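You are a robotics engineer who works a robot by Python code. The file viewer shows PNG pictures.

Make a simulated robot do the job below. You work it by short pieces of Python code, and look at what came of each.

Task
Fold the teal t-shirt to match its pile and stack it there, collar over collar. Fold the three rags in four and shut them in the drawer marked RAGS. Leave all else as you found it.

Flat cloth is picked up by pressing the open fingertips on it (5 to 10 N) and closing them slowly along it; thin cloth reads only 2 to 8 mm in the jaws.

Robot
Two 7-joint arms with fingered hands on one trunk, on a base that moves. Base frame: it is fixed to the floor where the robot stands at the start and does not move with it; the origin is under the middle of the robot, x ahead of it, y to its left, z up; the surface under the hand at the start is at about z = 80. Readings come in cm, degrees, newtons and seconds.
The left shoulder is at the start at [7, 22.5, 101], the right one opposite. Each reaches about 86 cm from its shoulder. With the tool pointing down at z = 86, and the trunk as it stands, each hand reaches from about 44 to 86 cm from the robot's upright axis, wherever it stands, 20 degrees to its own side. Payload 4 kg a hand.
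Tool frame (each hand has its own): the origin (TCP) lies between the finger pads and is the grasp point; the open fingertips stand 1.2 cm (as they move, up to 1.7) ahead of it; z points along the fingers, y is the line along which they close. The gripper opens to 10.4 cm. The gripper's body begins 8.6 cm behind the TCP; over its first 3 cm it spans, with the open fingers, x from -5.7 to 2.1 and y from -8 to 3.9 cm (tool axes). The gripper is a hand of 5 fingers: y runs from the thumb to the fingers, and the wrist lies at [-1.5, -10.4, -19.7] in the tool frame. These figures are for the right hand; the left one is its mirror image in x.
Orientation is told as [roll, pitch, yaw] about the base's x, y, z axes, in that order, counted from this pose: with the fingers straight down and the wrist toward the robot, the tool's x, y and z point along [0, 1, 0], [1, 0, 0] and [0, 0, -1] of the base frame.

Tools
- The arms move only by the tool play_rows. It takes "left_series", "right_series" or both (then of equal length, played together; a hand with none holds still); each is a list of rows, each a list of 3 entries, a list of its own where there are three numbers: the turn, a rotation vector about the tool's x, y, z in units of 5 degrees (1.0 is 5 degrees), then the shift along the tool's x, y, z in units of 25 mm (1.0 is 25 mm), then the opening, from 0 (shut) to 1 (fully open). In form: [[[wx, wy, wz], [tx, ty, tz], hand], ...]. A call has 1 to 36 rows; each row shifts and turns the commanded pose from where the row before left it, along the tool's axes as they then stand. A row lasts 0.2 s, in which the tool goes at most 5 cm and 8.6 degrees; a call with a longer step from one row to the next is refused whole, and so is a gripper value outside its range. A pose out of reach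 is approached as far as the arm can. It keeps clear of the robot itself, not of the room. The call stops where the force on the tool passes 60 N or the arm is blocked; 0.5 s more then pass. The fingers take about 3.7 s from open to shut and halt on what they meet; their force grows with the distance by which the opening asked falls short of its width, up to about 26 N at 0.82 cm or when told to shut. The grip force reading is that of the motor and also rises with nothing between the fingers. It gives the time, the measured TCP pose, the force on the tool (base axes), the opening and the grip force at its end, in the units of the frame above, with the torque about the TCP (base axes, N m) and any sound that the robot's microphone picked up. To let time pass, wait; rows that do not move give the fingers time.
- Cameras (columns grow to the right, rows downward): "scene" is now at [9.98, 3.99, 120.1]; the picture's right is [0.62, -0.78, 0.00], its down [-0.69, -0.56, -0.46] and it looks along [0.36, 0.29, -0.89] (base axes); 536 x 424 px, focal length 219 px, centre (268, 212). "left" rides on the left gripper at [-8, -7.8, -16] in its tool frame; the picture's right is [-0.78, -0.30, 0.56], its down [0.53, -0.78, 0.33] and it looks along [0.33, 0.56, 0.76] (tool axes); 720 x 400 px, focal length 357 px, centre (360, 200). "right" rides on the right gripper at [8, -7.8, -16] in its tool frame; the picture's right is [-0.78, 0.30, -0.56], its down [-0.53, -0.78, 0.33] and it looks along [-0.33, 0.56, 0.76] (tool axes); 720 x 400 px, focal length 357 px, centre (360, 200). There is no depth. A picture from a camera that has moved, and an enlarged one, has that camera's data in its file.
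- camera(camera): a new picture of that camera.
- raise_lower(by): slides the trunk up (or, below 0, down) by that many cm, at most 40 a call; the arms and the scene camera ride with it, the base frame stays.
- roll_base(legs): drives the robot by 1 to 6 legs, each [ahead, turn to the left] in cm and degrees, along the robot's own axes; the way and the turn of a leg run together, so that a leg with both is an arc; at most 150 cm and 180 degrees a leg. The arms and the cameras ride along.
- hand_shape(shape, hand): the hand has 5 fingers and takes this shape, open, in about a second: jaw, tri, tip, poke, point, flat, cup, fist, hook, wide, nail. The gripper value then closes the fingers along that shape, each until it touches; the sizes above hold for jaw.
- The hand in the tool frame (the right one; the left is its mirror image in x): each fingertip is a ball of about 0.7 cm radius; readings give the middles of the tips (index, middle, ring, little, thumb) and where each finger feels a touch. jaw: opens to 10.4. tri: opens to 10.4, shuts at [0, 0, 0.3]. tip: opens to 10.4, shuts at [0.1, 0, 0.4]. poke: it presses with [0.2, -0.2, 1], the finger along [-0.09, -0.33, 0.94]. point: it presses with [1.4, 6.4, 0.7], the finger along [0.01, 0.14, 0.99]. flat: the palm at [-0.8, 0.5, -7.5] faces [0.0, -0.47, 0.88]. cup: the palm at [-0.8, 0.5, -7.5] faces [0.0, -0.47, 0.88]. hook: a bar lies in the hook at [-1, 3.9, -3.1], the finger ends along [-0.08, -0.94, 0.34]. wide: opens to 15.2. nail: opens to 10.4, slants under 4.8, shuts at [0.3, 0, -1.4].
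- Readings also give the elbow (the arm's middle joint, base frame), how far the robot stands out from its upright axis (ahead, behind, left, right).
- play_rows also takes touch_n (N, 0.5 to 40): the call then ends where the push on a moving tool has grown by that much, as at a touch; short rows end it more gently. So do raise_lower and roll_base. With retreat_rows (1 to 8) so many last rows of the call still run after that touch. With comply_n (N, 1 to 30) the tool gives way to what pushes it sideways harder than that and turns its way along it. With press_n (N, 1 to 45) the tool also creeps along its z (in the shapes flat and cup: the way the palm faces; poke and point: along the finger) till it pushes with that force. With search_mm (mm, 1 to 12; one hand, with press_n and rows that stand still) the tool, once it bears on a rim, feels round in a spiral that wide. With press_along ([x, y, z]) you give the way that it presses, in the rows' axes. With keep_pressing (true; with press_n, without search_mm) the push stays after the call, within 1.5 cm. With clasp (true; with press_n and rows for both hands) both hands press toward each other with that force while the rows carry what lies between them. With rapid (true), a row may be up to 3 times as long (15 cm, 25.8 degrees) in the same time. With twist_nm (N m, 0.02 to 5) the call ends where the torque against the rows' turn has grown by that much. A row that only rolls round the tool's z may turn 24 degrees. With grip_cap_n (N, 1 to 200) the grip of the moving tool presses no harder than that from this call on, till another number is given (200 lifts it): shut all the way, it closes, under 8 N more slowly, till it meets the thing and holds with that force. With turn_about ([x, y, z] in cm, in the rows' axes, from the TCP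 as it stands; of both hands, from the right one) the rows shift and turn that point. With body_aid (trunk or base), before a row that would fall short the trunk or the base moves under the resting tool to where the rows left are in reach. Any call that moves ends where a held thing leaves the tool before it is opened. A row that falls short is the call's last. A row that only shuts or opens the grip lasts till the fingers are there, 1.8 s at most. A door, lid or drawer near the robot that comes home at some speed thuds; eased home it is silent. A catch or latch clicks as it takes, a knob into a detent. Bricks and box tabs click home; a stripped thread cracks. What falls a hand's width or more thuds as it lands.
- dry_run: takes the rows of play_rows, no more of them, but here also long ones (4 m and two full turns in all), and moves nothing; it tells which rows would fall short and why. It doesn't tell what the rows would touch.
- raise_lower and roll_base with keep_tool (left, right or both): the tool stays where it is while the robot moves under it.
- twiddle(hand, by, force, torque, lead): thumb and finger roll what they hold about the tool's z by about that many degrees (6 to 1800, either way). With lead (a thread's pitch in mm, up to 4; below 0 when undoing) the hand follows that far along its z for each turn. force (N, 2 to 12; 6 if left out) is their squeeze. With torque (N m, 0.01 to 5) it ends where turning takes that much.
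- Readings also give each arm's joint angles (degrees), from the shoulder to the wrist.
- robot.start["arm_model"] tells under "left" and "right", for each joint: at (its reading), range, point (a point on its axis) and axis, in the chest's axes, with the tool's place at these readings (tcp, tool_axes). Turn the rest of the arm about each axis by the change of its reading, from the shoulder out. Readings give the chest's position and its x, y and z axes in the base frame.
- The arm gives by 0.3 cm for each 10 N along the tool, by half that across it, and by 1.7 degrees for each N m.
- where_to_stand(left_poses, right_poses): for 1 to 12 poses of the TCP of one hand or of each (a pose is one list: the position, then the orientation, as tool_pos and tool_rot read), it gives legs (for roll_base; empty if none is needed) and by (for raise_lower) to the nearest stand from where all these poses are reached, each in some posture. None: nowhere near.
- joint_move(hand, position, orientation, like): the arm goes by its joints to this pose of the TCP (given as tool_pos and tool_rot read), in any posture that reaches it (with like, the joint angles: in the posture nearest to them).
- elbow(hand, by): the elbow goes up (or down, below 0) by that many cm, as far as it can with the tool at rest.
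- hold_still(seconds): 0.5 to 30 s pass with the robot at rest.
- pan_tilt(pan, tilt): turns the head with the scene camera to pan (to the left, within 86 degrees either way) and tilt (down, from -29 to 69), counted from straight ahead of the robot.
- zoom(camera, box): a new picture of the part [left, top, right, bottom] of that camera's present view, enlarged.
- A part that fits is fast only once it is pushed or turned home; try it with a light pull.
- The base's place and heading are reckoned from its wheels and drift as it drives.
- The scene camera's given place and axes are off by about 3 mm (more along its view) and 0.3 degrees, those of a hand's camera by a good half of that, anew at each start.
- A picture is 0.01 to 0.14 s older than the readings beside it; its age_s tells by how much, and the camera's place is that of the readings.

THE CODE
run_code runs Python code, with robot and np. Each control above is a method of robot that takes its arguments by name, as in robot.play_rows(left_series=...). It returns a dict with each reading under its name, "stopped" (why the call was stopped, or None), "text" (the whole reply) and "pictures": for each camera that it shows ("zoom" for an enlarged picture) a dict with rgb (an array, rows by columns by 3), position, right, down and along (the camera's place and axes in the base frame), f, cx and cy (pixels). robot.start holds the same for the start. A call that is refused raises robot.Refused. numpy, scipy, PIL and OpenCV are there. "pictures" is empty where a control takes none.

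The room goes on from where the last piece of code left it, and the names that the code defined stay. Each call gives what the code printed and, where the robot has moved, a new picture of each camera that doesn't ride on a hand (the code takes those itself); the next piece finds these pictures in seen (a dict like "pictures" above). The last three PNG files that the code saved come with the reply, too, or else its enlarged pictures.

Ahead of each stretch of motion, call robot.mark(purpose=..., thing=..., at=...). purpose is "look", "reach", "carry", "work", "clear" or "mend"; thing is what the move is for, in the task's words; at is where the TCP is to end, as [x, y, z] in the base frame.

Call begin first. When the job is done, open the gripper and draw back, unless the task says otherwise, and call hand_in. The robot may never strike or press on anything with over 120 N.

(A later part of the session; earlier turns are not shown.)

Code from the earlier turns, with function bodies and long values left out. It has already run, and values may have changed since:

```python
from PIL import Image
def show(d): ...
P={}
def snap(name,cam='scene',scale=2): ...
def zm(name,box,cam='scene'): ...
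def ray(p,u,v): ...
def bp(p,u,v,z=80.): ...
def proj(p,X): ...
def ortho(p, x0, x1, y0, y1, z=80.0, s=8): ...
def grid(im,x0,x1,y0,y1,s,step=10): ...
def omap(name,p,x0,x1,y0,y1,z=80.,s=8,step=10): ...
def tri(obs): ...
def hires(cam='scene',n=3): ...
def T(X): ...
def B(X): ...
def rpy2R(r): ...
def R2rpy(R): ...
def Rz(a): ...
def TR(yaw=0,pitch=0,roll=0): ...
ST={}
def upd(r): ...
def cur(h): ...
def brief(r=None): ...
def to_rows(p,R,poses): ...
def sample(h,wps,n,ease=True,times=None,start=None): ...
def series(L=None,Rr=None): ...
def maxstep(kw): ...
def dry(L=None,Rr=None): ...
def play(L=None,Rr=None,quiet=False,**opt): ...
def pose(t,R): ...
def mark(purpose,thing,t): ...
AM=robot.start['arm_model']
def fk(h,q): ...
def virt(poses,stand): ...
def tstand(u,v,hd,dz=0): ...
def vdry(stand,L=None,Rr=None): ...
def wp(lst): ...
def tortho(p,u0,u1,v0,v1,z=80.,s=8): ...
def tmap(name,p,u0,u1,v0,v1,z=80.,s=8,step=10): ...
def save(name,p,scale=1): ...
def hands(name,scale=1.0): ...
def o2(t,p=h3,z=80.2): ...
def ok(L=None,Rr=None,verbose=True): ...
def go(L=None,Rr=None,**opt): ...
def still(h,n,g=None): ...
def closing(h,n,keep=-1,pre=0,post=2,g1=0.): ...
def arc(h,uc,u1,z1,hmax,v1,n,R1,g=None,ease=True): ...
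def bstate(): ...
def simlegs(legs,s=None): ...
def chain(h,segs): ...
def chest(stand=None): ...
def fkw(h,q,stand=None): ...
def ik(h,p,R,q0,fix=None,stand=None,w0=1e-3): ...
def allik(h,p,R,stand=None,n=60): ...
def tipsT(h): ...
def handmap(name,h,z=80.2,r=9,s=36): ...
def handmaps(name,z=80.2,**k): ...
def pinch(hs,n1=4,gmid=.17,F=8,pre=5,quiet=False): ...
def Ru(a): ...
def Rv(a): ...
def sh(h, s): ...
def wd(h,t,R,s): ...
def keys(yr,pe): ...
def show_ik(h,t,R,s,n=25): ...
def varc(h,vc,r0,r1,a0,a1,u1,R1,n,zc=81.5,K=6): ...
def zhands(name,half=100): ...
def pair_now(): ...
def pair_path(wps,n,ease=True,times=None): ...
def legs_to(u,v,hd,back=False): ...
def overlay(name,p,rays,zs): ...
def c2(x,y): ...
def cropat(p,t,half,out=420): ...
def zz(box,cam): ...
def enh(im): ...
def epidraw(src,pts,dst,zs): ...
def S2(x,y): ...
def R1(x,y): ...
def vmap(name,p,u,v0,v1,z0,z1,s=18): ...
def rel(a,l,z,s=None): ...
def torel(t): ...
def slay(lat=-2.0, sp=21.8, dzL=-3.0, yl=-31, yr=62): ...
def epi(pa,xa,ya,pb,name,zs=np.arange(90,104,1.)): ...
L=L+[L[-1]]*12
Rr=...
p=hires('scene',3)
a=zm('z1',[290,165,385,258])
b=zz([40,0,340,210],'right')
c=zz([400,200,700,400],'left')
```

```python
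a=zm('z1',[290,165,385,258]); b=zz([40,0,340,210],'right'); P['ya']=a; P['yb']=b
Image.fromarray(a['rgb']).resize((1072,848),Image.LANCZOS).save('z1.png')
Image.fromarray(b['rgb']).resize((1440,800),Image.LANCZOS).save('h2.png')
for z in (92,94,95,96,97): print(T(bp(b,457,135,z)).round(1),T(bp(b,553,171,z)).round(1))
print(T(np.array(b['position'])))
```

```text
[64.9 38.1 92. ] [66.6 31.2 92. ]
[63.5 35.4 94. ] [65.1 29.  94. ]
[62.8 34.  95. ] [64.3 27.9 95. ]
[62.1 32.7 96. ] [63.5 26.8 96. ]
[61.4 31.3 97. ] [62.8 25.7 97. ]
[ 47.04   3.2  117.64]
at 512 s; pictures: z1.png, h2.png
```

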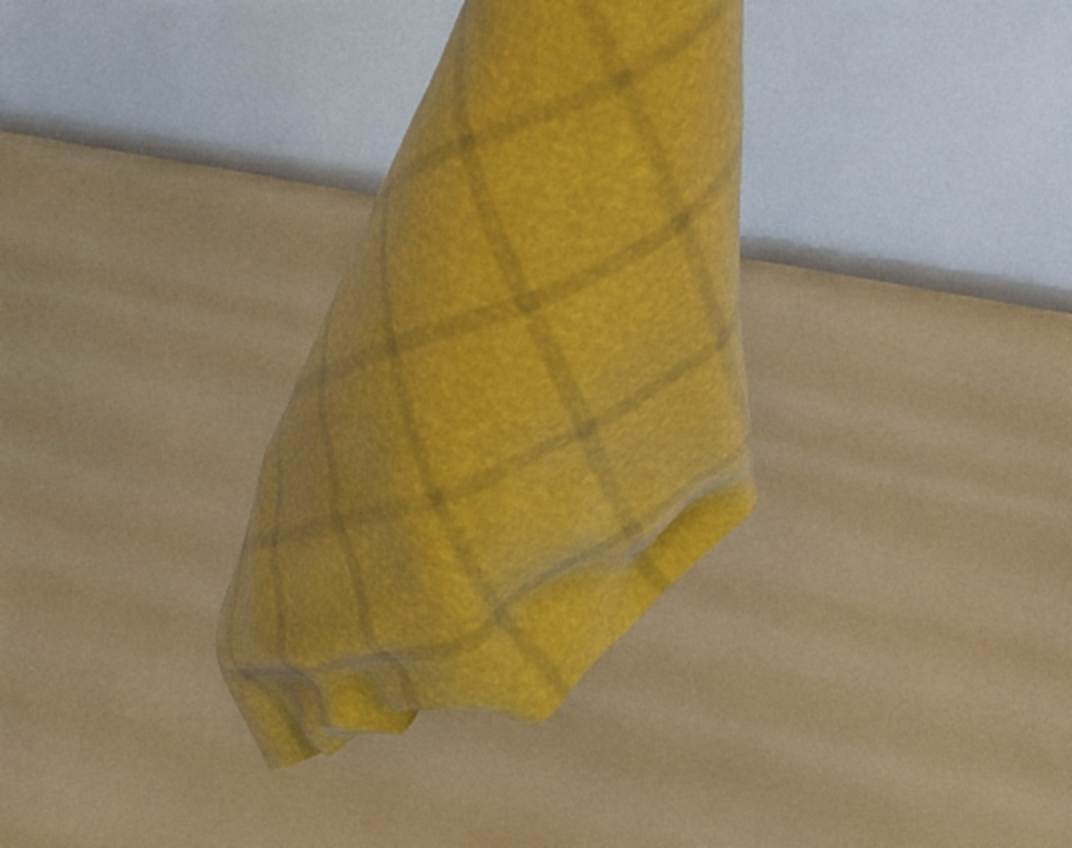

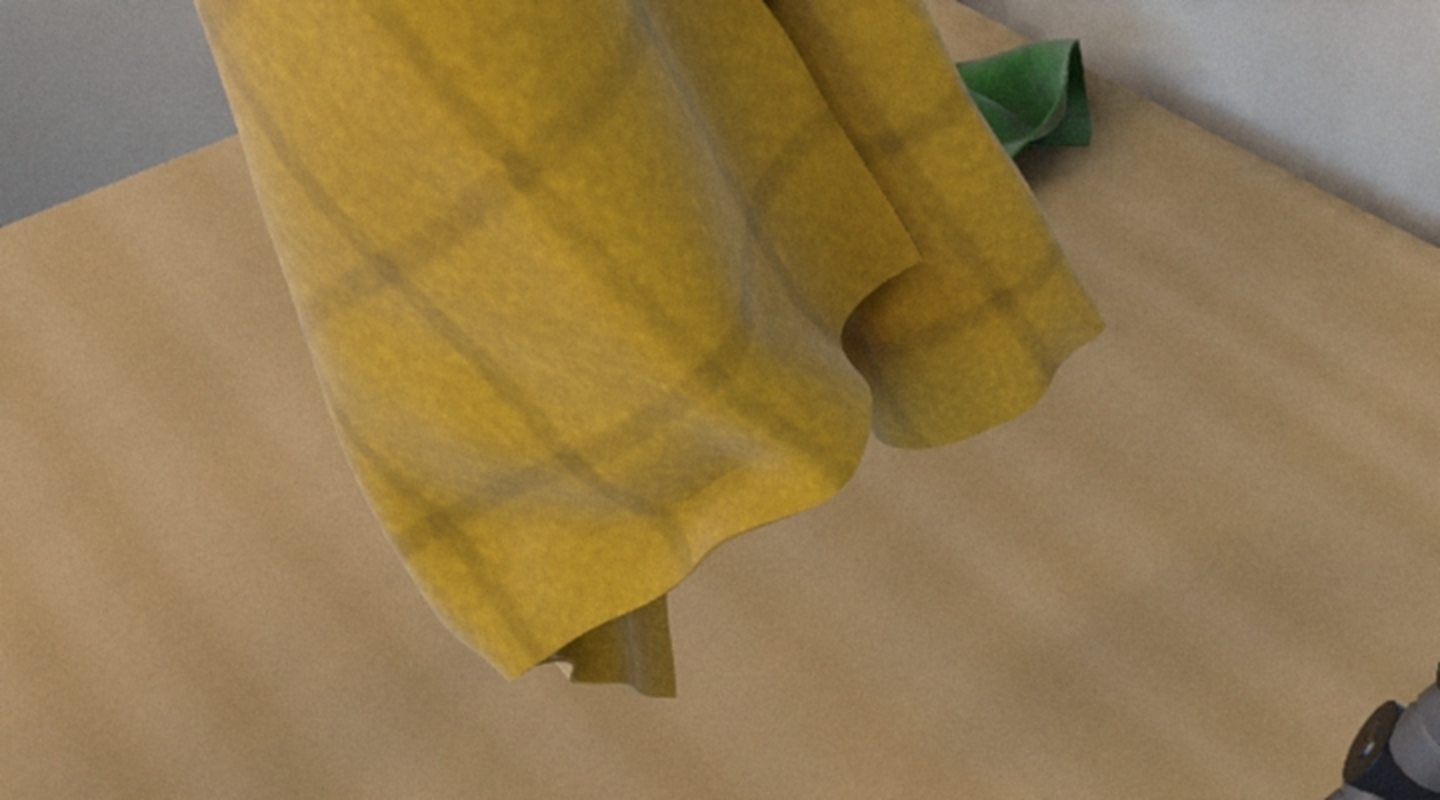

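```python
a=zm('z1',[320,90,390,175]); Image.fromarray(a['rgb']).resize((1072,848),Image.LANCZOS).save('z1.png')
c=zz([310,200,470,320],'left'); Image.fromarray(c['rgb']).save('h3.png')
```

```text
at 515 s; pictures: z1.png, h3.png
```

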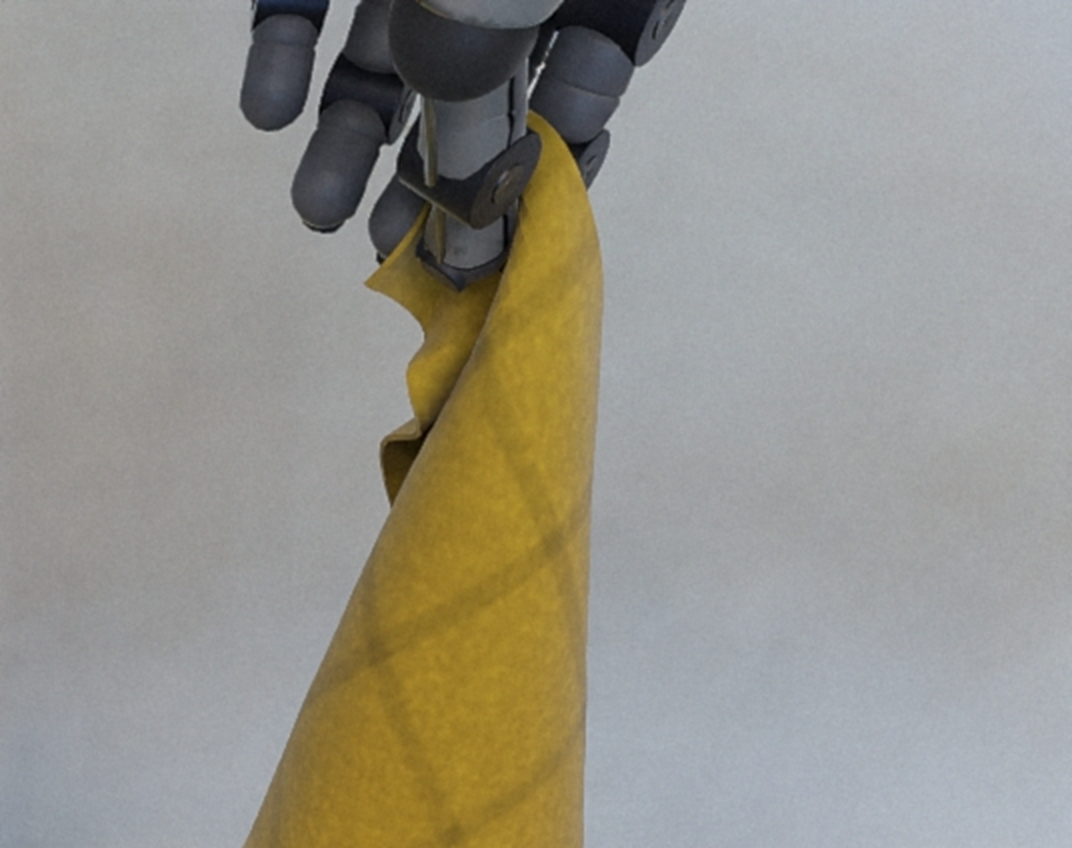

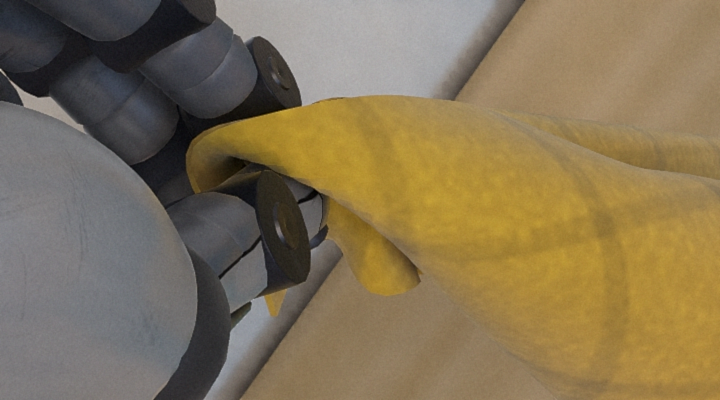

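```python
mark('mend','yellow rag',[58,25,97])
L=sample('left',[([56,33,122.5],TR(-72,10,5),0)],14)
Rr=sample('right',[([57.5,13,101],TR(14,0,52),.4)],14)
go(L,Rr)
import time
a=zm('z1',[290,165,400,262]); b=robot.camera(camera='right')['pictures']['right']
Image.fromarray(a['rgb']).resize((1072,848),Image.LANCZOS).save('z1.png')
Image.fromarray(b['rgb']).resize((1440,800),Image.LANCZOS).save('h2.png')
```

```text
t 518.0 stopped None base [-11.02, 30.9, 16.6] chest z 115.18
  left T [ 56.08  33.09 122.49] rot [  5.2 -10.2 -72.1] F [0.1, 1.2, -0.7] w 0.07 ff 25.7 elb [ 35.  70. 129.] q [120, 36, -90, 86, 120, -62, -14]
  right T [ 57.48  13.05 101.01] rot [51.8 -0.2 13.7] F [2.0, 1.5, -1.0] w 4.21 ff 0.0 elb [ 23. -16. 104.] q [57, 50, -47, 90, 106, -57, 23]
  > left joints allow a turn about the tool's z of: [80.0, -180.0]
  > right joints allow a turn about the tool's z of: [140.0, -100.0]
at 518 s; pictures: scene, z1.png, h2.png
```

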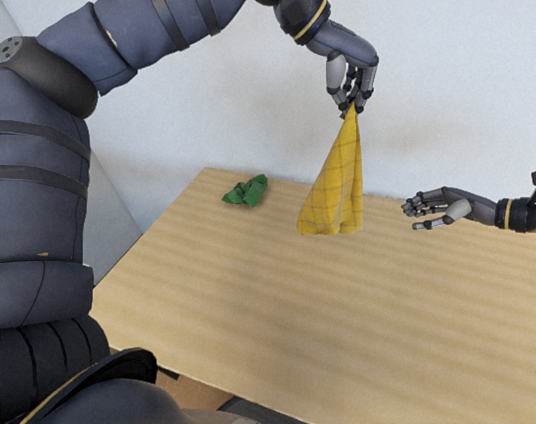

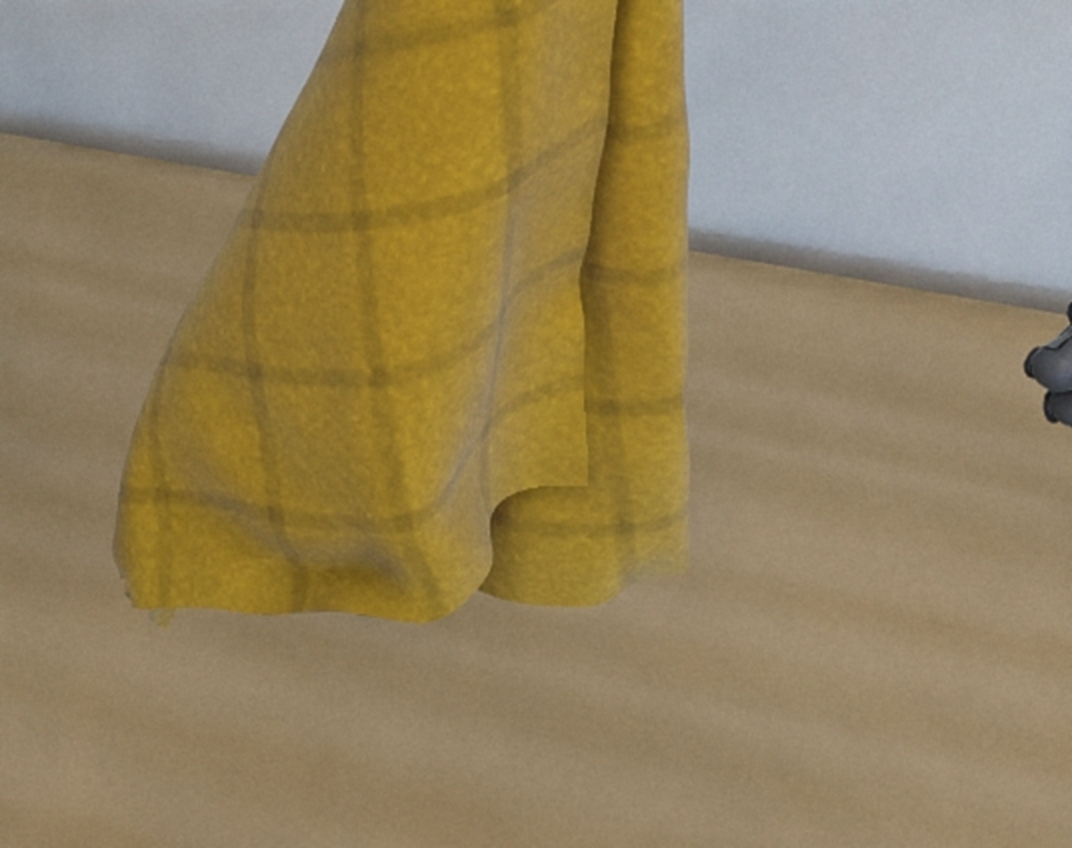

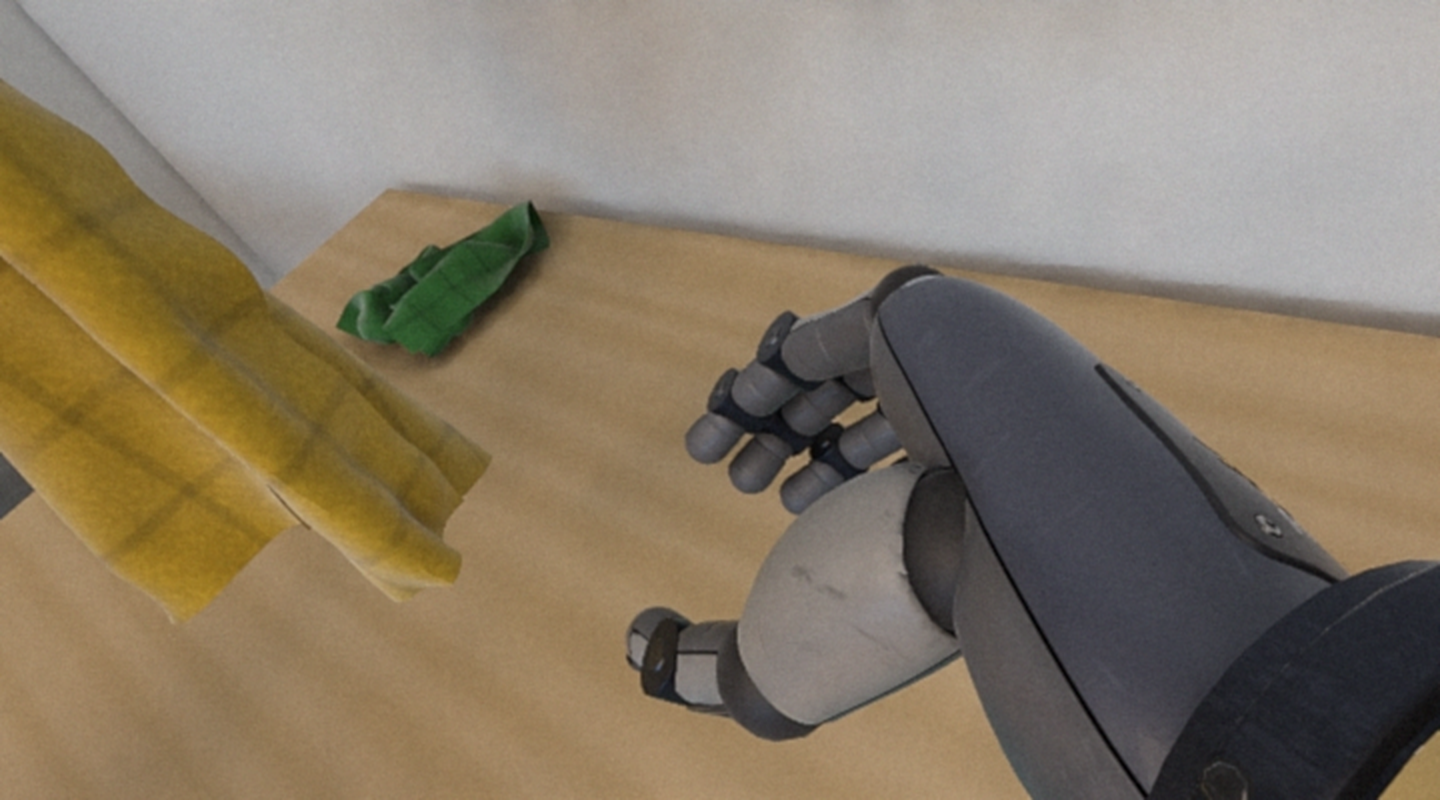

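```python
a=zm('z1',[290,165,400,262]); b=zz([0,100,330,360],'right'); P['ya']=a; P['yb']=b
Image.fromarray(a['rgb']).resize((1072,848),Image.LANCZOS).save('z1.png')
Image.fromarray(b['rgb']).resize((1440,800),Image.LANCZOS).save('h2.png')
```

```text
at 520 s; pictures: z1.png, h2.png
```

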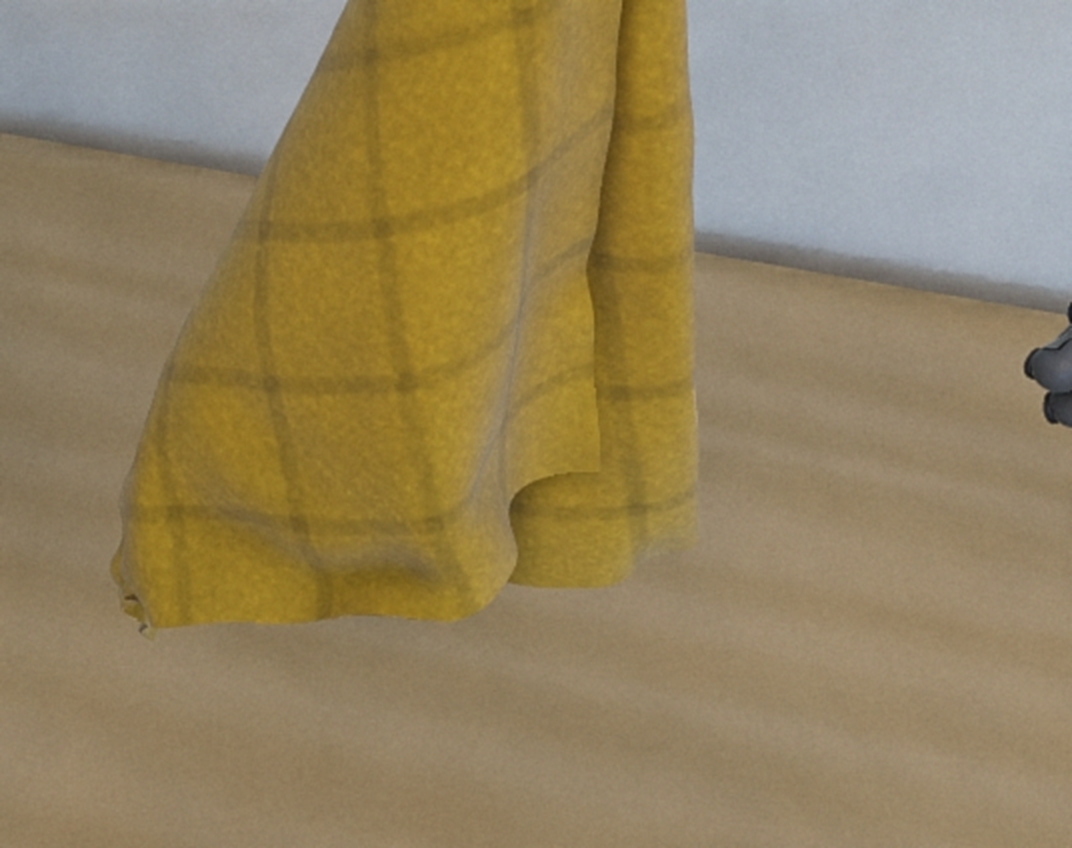

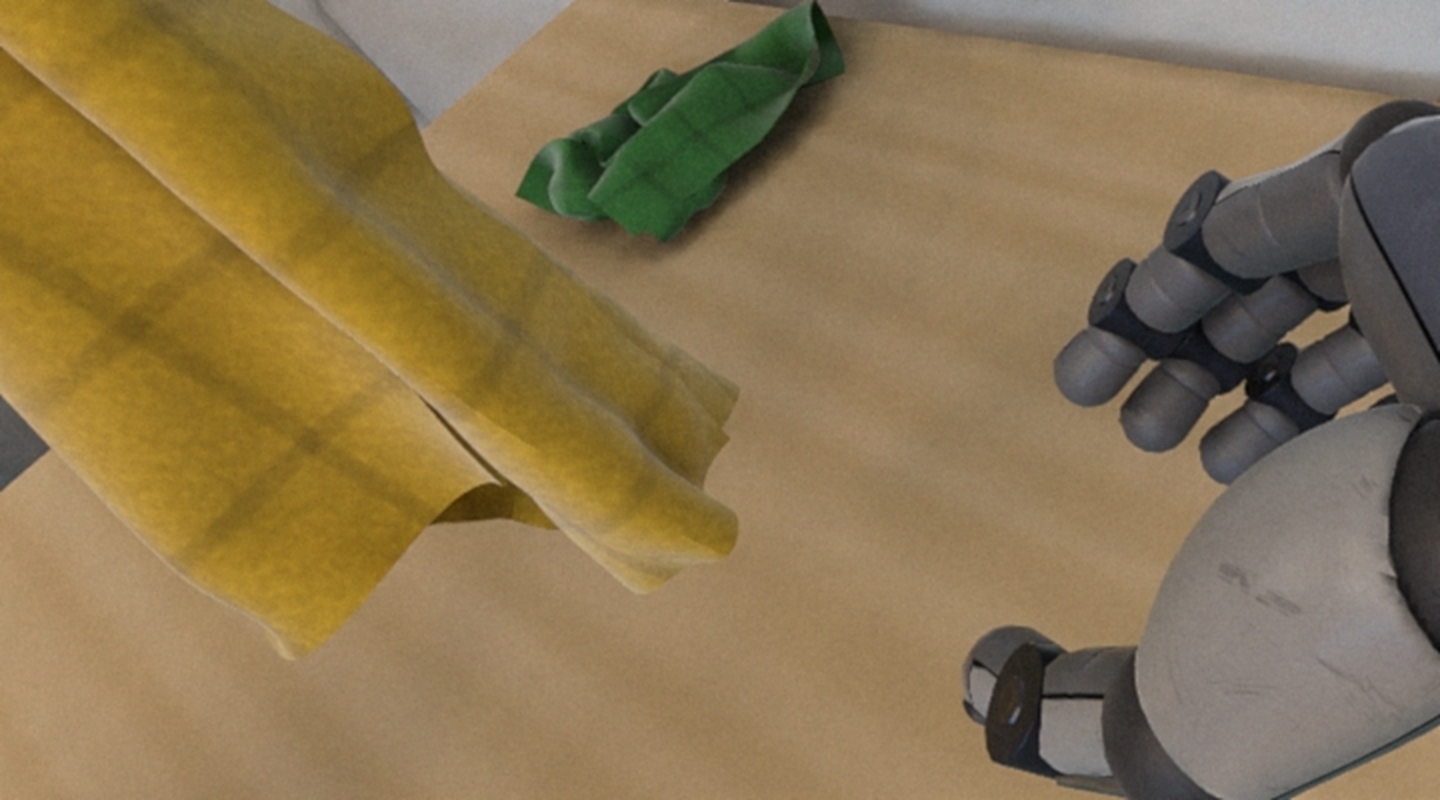

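```python
for nm,(x1,y1,x2,y2) in dict(S1=(600,471,505,485),x1=(512,412,313,440),x2=(520,325,128,326),lobe=(640,510,620,505),lobe2=(628,393,478,400),lobeb=(625,582,645,594),near=(462,618,295,658),rim=(692,548,735,545)).items():
    X,e=tri([(P['ya'],x1/2,y1/2),(P['yb'],x2/2,y2/2)]); print(nm,T(X).round(2),e)
for z in (92,94,95,96,97): X=bp(P['yb'],369,194,z); print(T(X).round(1),np.linalg.norm(X-cur('left')[0]).round(1))
a=zm('z1',[330,195,375,245]); b=zz([90,200,270,330],'right'); Image.fromarray(b['rgb']).save('h2.png')
```

```text
S1 [ 53.07  26.35 100.33] [array([0.8, 3.2]), array([-0.5, -3.9])]
x1 [ 51.73  29.09 102.8 ] [array([1.2, 5.7]), array([-1.1, -6.8])]
x2 [ 51.32  29.76 106.38] [array([-0.1, -1.4]), array([0.5, 1.8])]
lobe [54.03 24.9  98.53] [array([0.1, 0.2]), array([ 0.1, -0.3])]
lobe2 [ 54.03  26.22 102.38] [array([0.5, 2.7]), array([-0.5, -3.3])]
lobeb [52.96 24.67 96.52] [array([1.3, 3.5]), array([-0.5, -4.2])]
near [47.89 29.25 99.16] [array([1.4, 4. ]), array([-0.4, -4.8])]
rim [54.8  23.01 96.72] [array([0.3, 0.9]), array([-0.1, -1.1])]
[59.9 31.7 92. ] 30.8
[59.2 29.5 94. ] 28.9
[58.9 28.4 95. ] 28.0
[58.6 27.2 96. ] 27.2
[58.2 26.1 97. ] 26.5
at 520 s; pictures: z1.png, h2.png
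```

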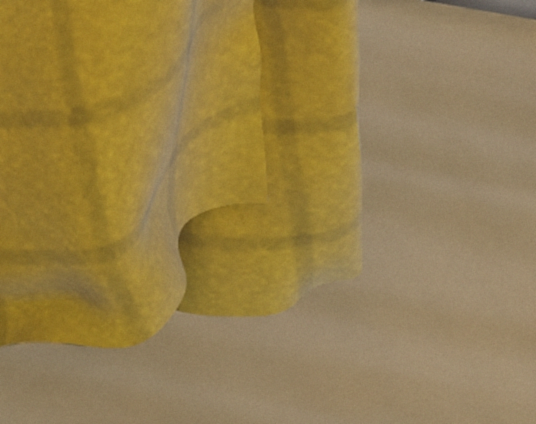

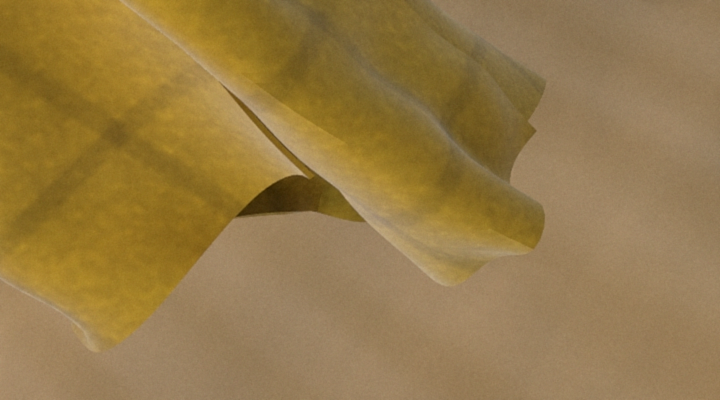

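```python
mark('mend','yellow rag',[52.6,27.8,101.9])
Rg=TR(-25,0,55)
Rr=sample('right',[([51.5,19,102],TR(-15,0,55),.32),([50.3,24.6,101.7],Rg,.3),([50.9,25.3,101.7],Rg,.3),([52.6,25.4,101.7],Rg,.3)],14,times=[6,10,11.5,14.5])
R2=Rr+sample('right',[([52.6,27.8,101.9],Rg,.3)],3,start=Rr[-1]); print(ok(None,R2))
go(None,Rr)
a=zm('z1',[310,185,400,262]); b=zz([170,130,470,380],'right'); P['ya']=a; P['yb']=b
Image.fromarray(a['rgb']).resize((1072,848),Image.LANCZOS).save('z1.png')
Image.fromarray(b['rgb']).resize((1440,800),Image.LANCZOS).save('h2.png'); print(tipsT('right'))
```

```text
True
t 523.0 stopped None base [-11.02, 30.9, 16.6] chest z 115.19
  left T [ 56.08  33.08 122.5 ] rot [  5.2 -10.2 -72. ] F [0.0, 0.3, 0.0] w 0.07 ff 25.9 elb [ 35.  70. 129.] q [120, 36, -90, 86, 120, -62, -14]
  right T [ 52.64  25.37 101.66] rot [ 55.1  -0.1 -24.7] F [1.8, 0.7, 0.5] w 3.16 ff 0.0 elb [ 25. -12. 100.] q [51, 41, -54, 130, 26, -69, 115]
  > right joints allow a turn about the tool's z of: [80.0, -360.0]
[[ 54.92  25.09 101.98]
 [ 54.57  24.1  100.55]
 [ 54.01  23.    99.38]
 [ 53.5   21.15  98.83]
 [ 50.56  26.54 101.48]]
at 523 s; pictures: scene, z1.png, h2.png
```

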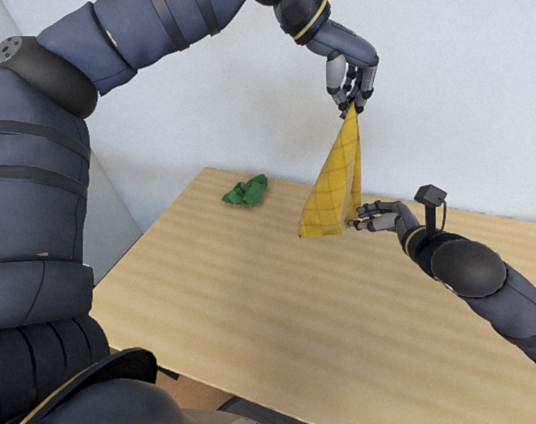

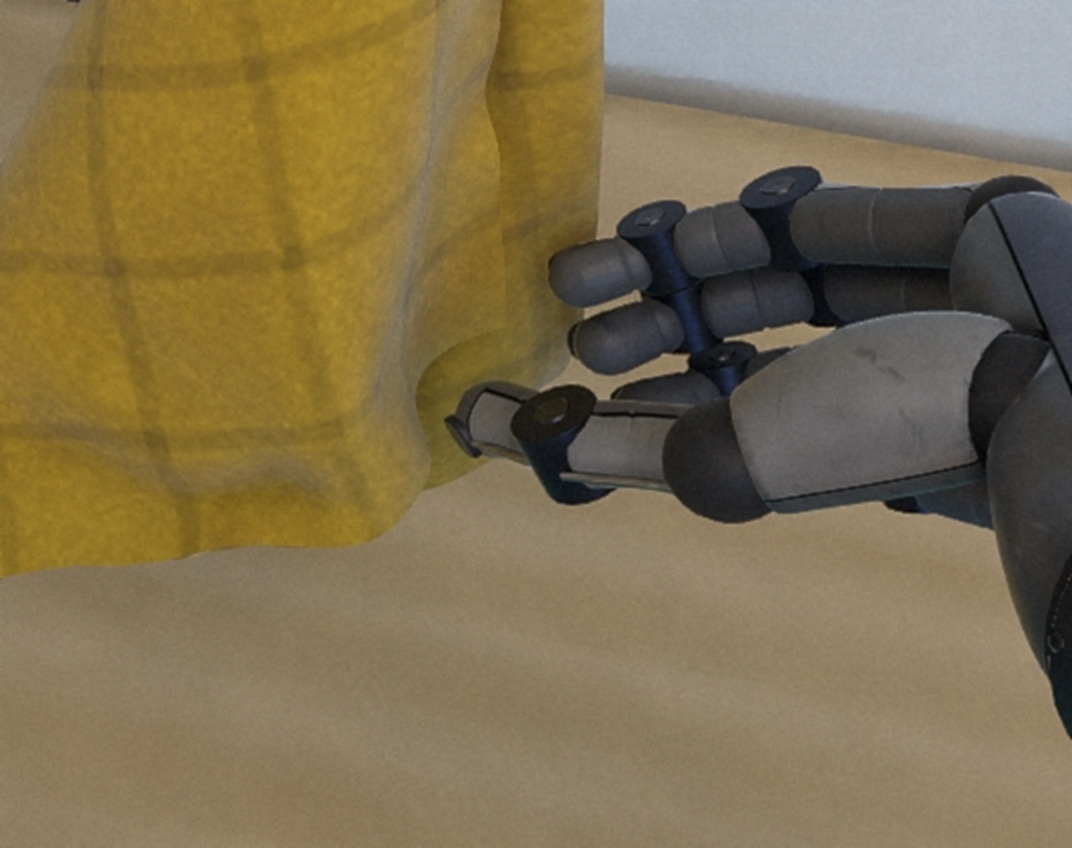

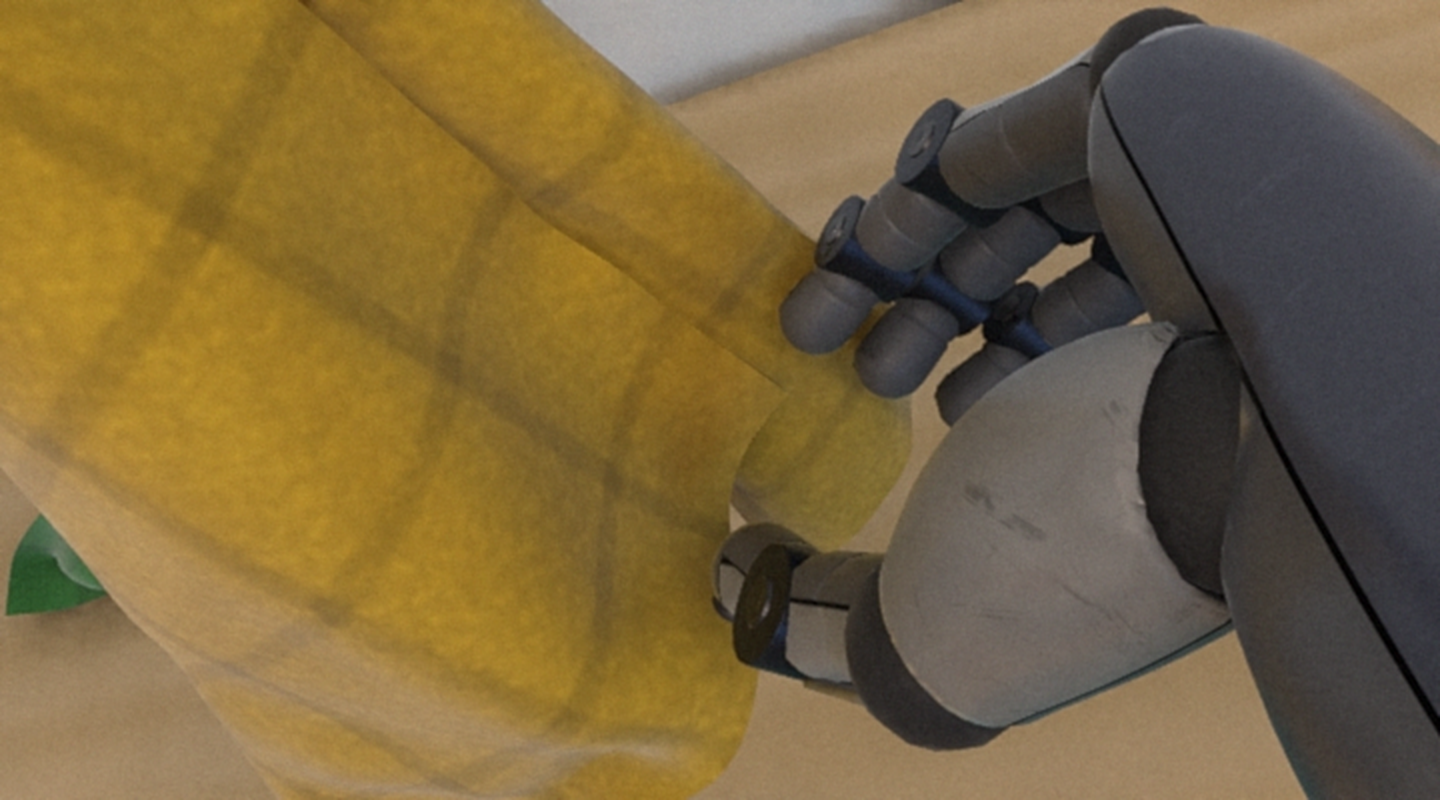

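```python
for yaw in (-72,-50,-90):
    L=sample('left',[([56,33,122.5],TR(yaw,5,72),0)],14)
    print(yaw,ok(L,None)); show_ik('left',[56,33,122.5],TR(yaw,5,72),None,15)
print(np.array(AM['left']['range']))
```

```text
-72 True
left [56, 33, 122.5]
     [  52.  -23.  -17.  124.  -12. -101.  -75.] [33. 39. 98.]
     [  67.    8.  -36.  124.   13. -101.  -38.] [ 41.  55. 104.]
     [  70.   12.  -40.  124. -164.   99.  147.] [ 41.  57. 106.]
     [ 87.  26. -58. 124.  28. -91. -12.] [ 41.  65. 115.]
     [ 128.   33. -101.  124. -139.   68. -160.] [ 34.  69. 133.]
-50 True
left [56, 33, 122.5]
     [ 55. -23. -29. 115. 143. 102. 120.] [34. 39. 99.]
     [ 66.  -7. -40. 115. 160. 112. 138.] [ 39.  46. 103.]
     [  90.   12.  -63.  115.   14. -113.   -6.] [ 43.  57. 116.]
     [ 103.   17.  -77.  115.   28. -108.    8.] [ 41.  59. 123.]
     [ 137.   15. -110.  115. -128.   86. -146.] [ 33.  59. 138.]
     [ 138.   15. -111.  115.   52.  -85.   35.] [ 32.  59. 139.]
-90 True
left [56, 33, 122.5]
     [  53.  -23.   -3.  125.   11. -105.  -86.] [34. 39. 99.]
     [ 58.   2. -18. 125.  28. -95. -60.] [39. 53. 99.]
     [  73.   30.  -41.  125. -138.   76.  147.] [ 39.  67. 108.]
     [ 105.   45.  -78.  125. -135.   54.  172.] [ 35.  74. 122.]
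     [ 126.   45. -102.  125.   42.  -43.    7.] [ 32.  75. 130.]
     [ 128.   45. -103.  125. -138.   43. -172.] [ 31.  74. 130.]
[[ -66.  170.]
 [ -23.  147.]
 [-147.  147.]
 [   2.  144.]
 [-164.  164.]
 [-115.  115.]
 [-172.  172.]]
at 524 s; pictures: scene
```

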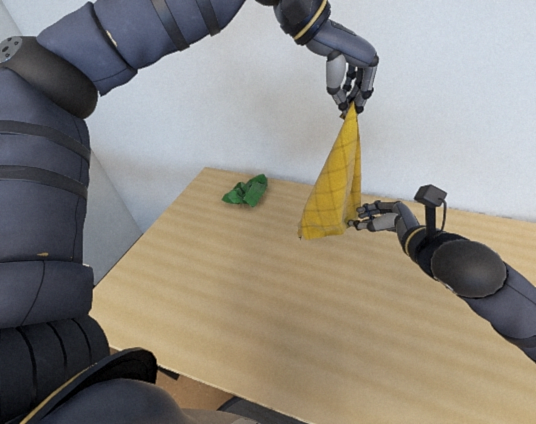

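```python
L=still('left',2)+sample('left',[([59,33,123.5],TR(-80,5,72),0)],14)
Rr=sample('right',[([51,22,101.5],TR(-20,0,55),.32),([53,15,100],TR(0,0,52),.38)],8); Rr=Rr+[Rr[-1]]*8
go(L,Rr)
p=hires('scene',2); P['y20']=p; Image.fromarray(p['rgb']).save('s1.png')
hands('y20')
```

```text
t 527.1 stopped None base [-11.02, 30.9, 16.6] chest z 115.19
  left T [ 58.93  33.   123.52] rot [ 72.3  -4.8 -80.2] F [-0.1, 0.9, -1.0] w 0.09 ff 26.3 elb [ 33.  71. 132.] q [129, 38, -104, 120, 41, -52, 13]
  right T [ 52.95  15.   100.07] rot [52.3  0.1 -0.3] F [1.5, 1.2, -0.3] w 3.84 ff 0.0 elb [ 18. -20. 107.] q [55, 62, -55, 113, 85, -39, 56]
  > left joints allow a turn about the tool's z of: [200.0, -150.0]
  > right joints allow a turn about the tool's z of: [170.0, -190.0]
at 528 s; pictures: scene, s1.png, y20.png
```

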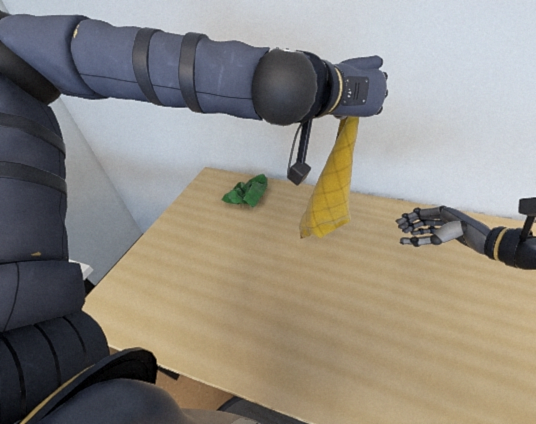

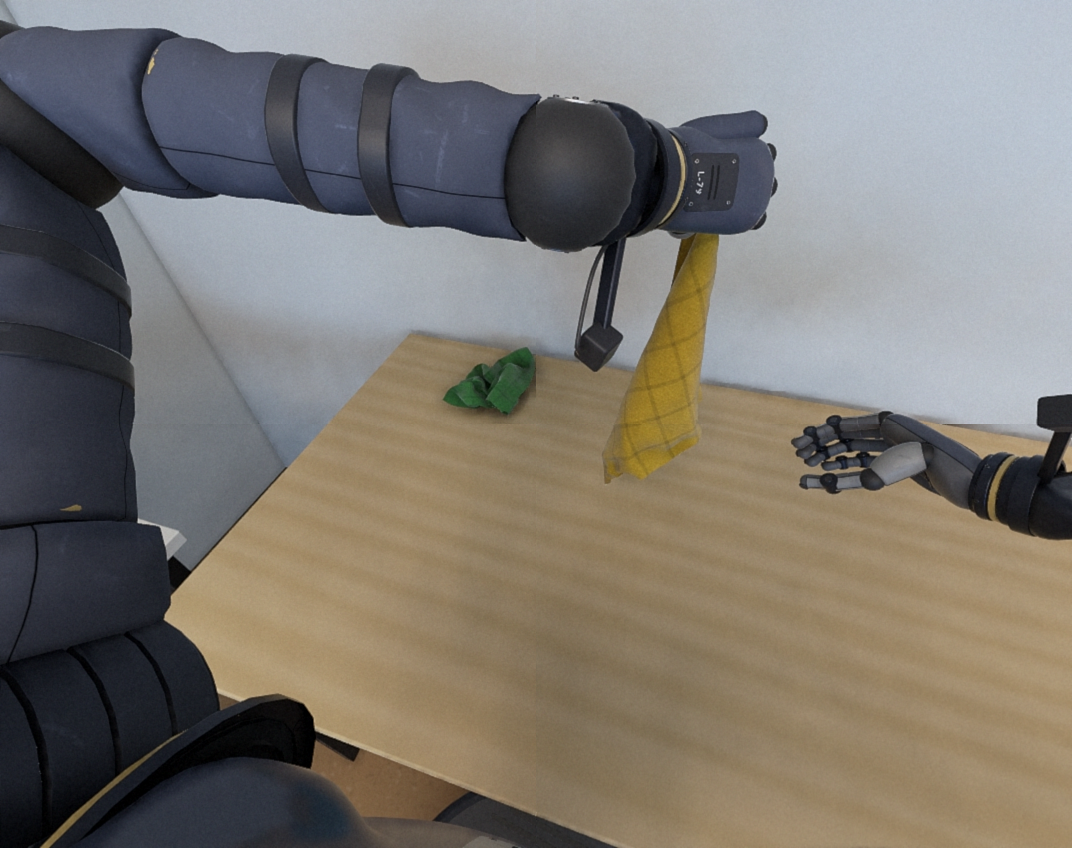

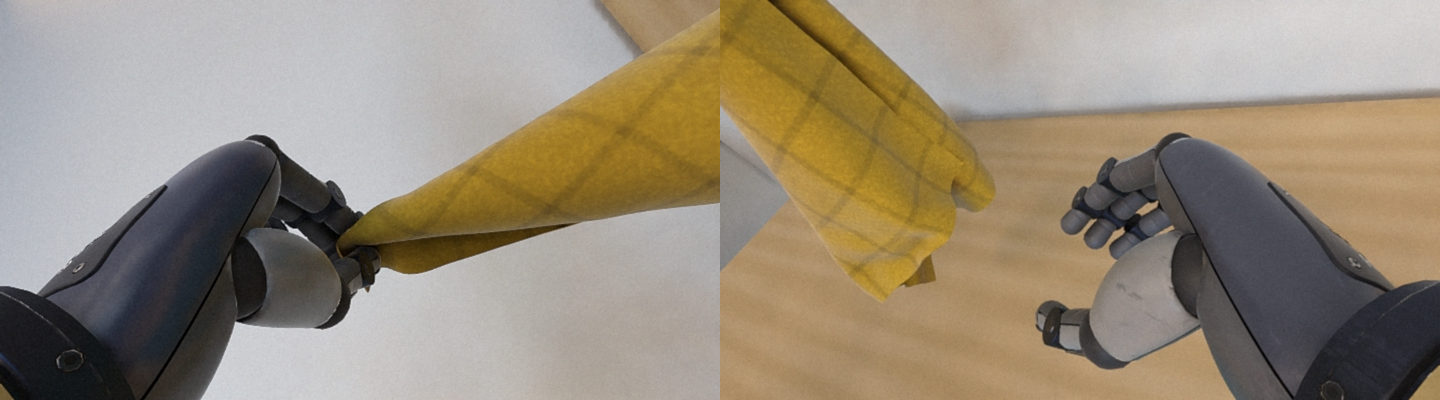

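```python
mark('mend','yellow rag',[57,51,88])
L=sample('left',[([57.5,26,123],TR(-75,8,30),0),([57,25,119.5],TR(-72,10,5),0),([57,35,106],TR(-72,12,0),0),([57,51,88],TR(-72,20,0),0)],30,times=[6,11,16.5,24])
Rr=sample('right',[([52,4,100],TR(20,3,20),.45)],10); Rr=Rr+[Rr[-1]]*20
go(L,Rr)
p=hires('scene',3); P['y21']=p
a=zm('z1',[240,190,400,315]); Image.fromarray(a['rgb']).resize((1072,848),Image.LANCZOS).save('z1.png'); P['ya']=a
tmap('m1',a,40,75,5,58,80.6,s=20,step=5)
hands('y21')
```

```text
t 534.5 stopped None base [-11.02, 30.9, 16.6] chest z 115.14
  left T [56.89 50.91 87.96] rot [ -0.1 -20.1 -71.8] F [0.4, -0.7, -1.2] w 0.04 ff 26.5 elb [ 27.  82. 110.] q [70, 65, -84, 93, 134, -40, -68]
  right T [ 52.     3.95 100.01] rot [19.9 -3.  20.3] F [0.6, 0.9, -0.3] w 4.56 ff 0.1 elb [ 17. -21. 110.] q [64, 66, -53, 105, 94, -62, 15]
  > left joints allow a turn about the tool's z of: [140.0, -20.0]
  > right joints allow a turn about the tool's z of: [190.0, -160.0]
at 534 s; pictures: scene, z1.png, m1.png, y21.png
```

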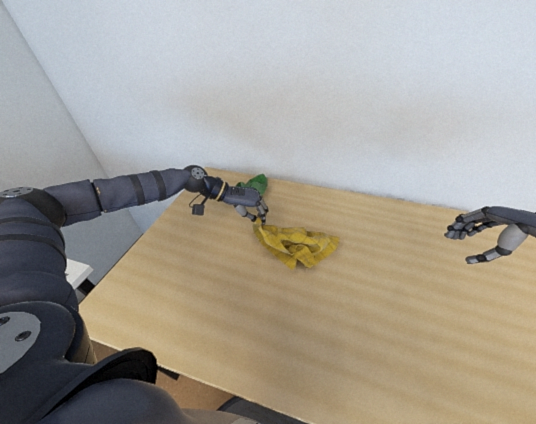

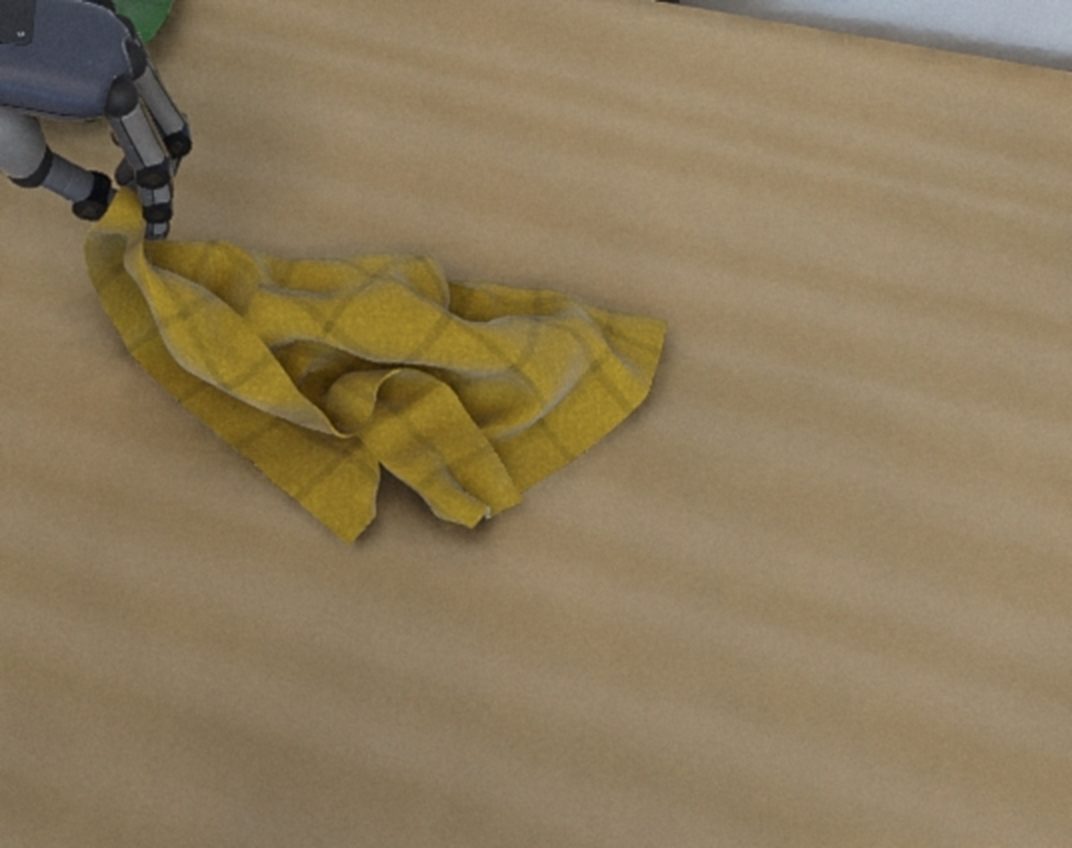

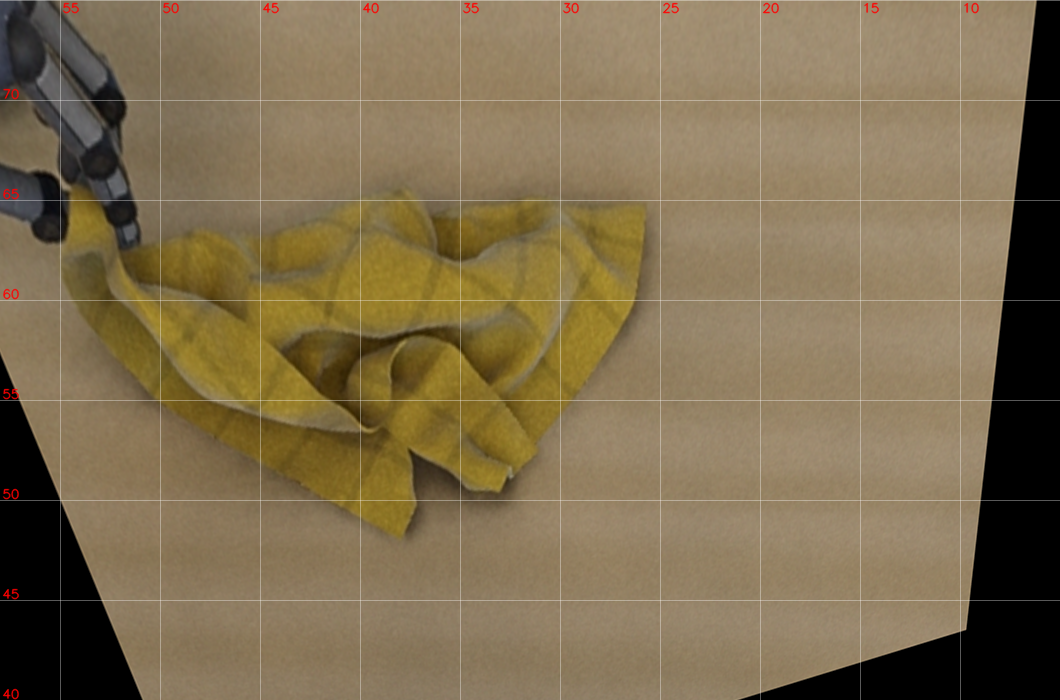

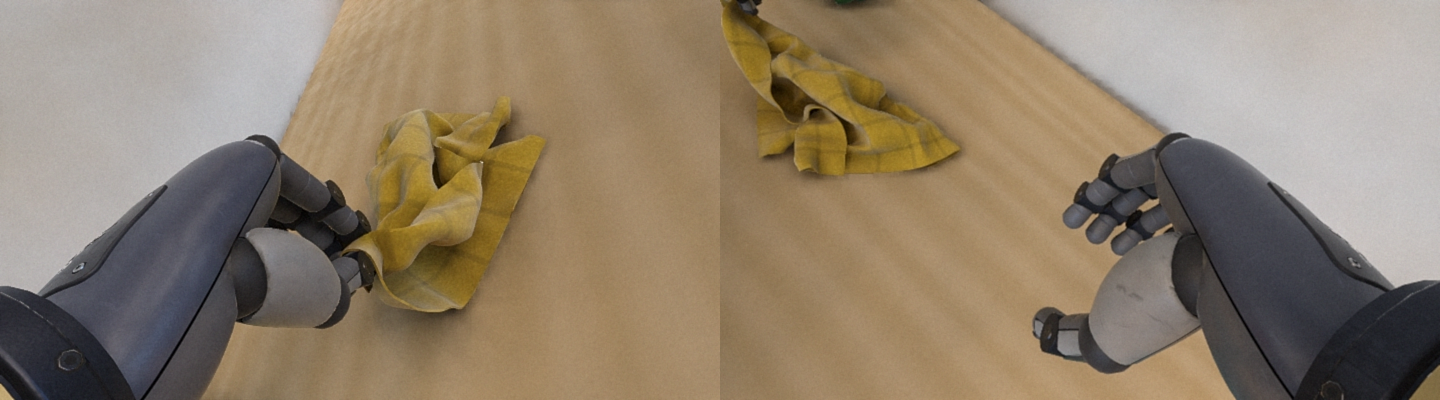

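```python
a=zm('z1',[250,210,345,280]); Image.fromarray(a['rgb']).resize((1072,848),Image.LANCZOS).save('z1.png'); P['ya']=a
b=zz([330,80,580,330],'left'); Image.fromarray(b['rgb']).resize((1440,800),Image.LANCZOS).save('h2.png'); P['yb']=b
c=zz([0,0,260,200],'right'); Image.fromarray(c['rgb']).resize((1440,800),Image.LANCZOS).save('h3.png'); P['yc']=c
```

```text
at 534 s; pictures: z1.png, h2.png, h3.png
```

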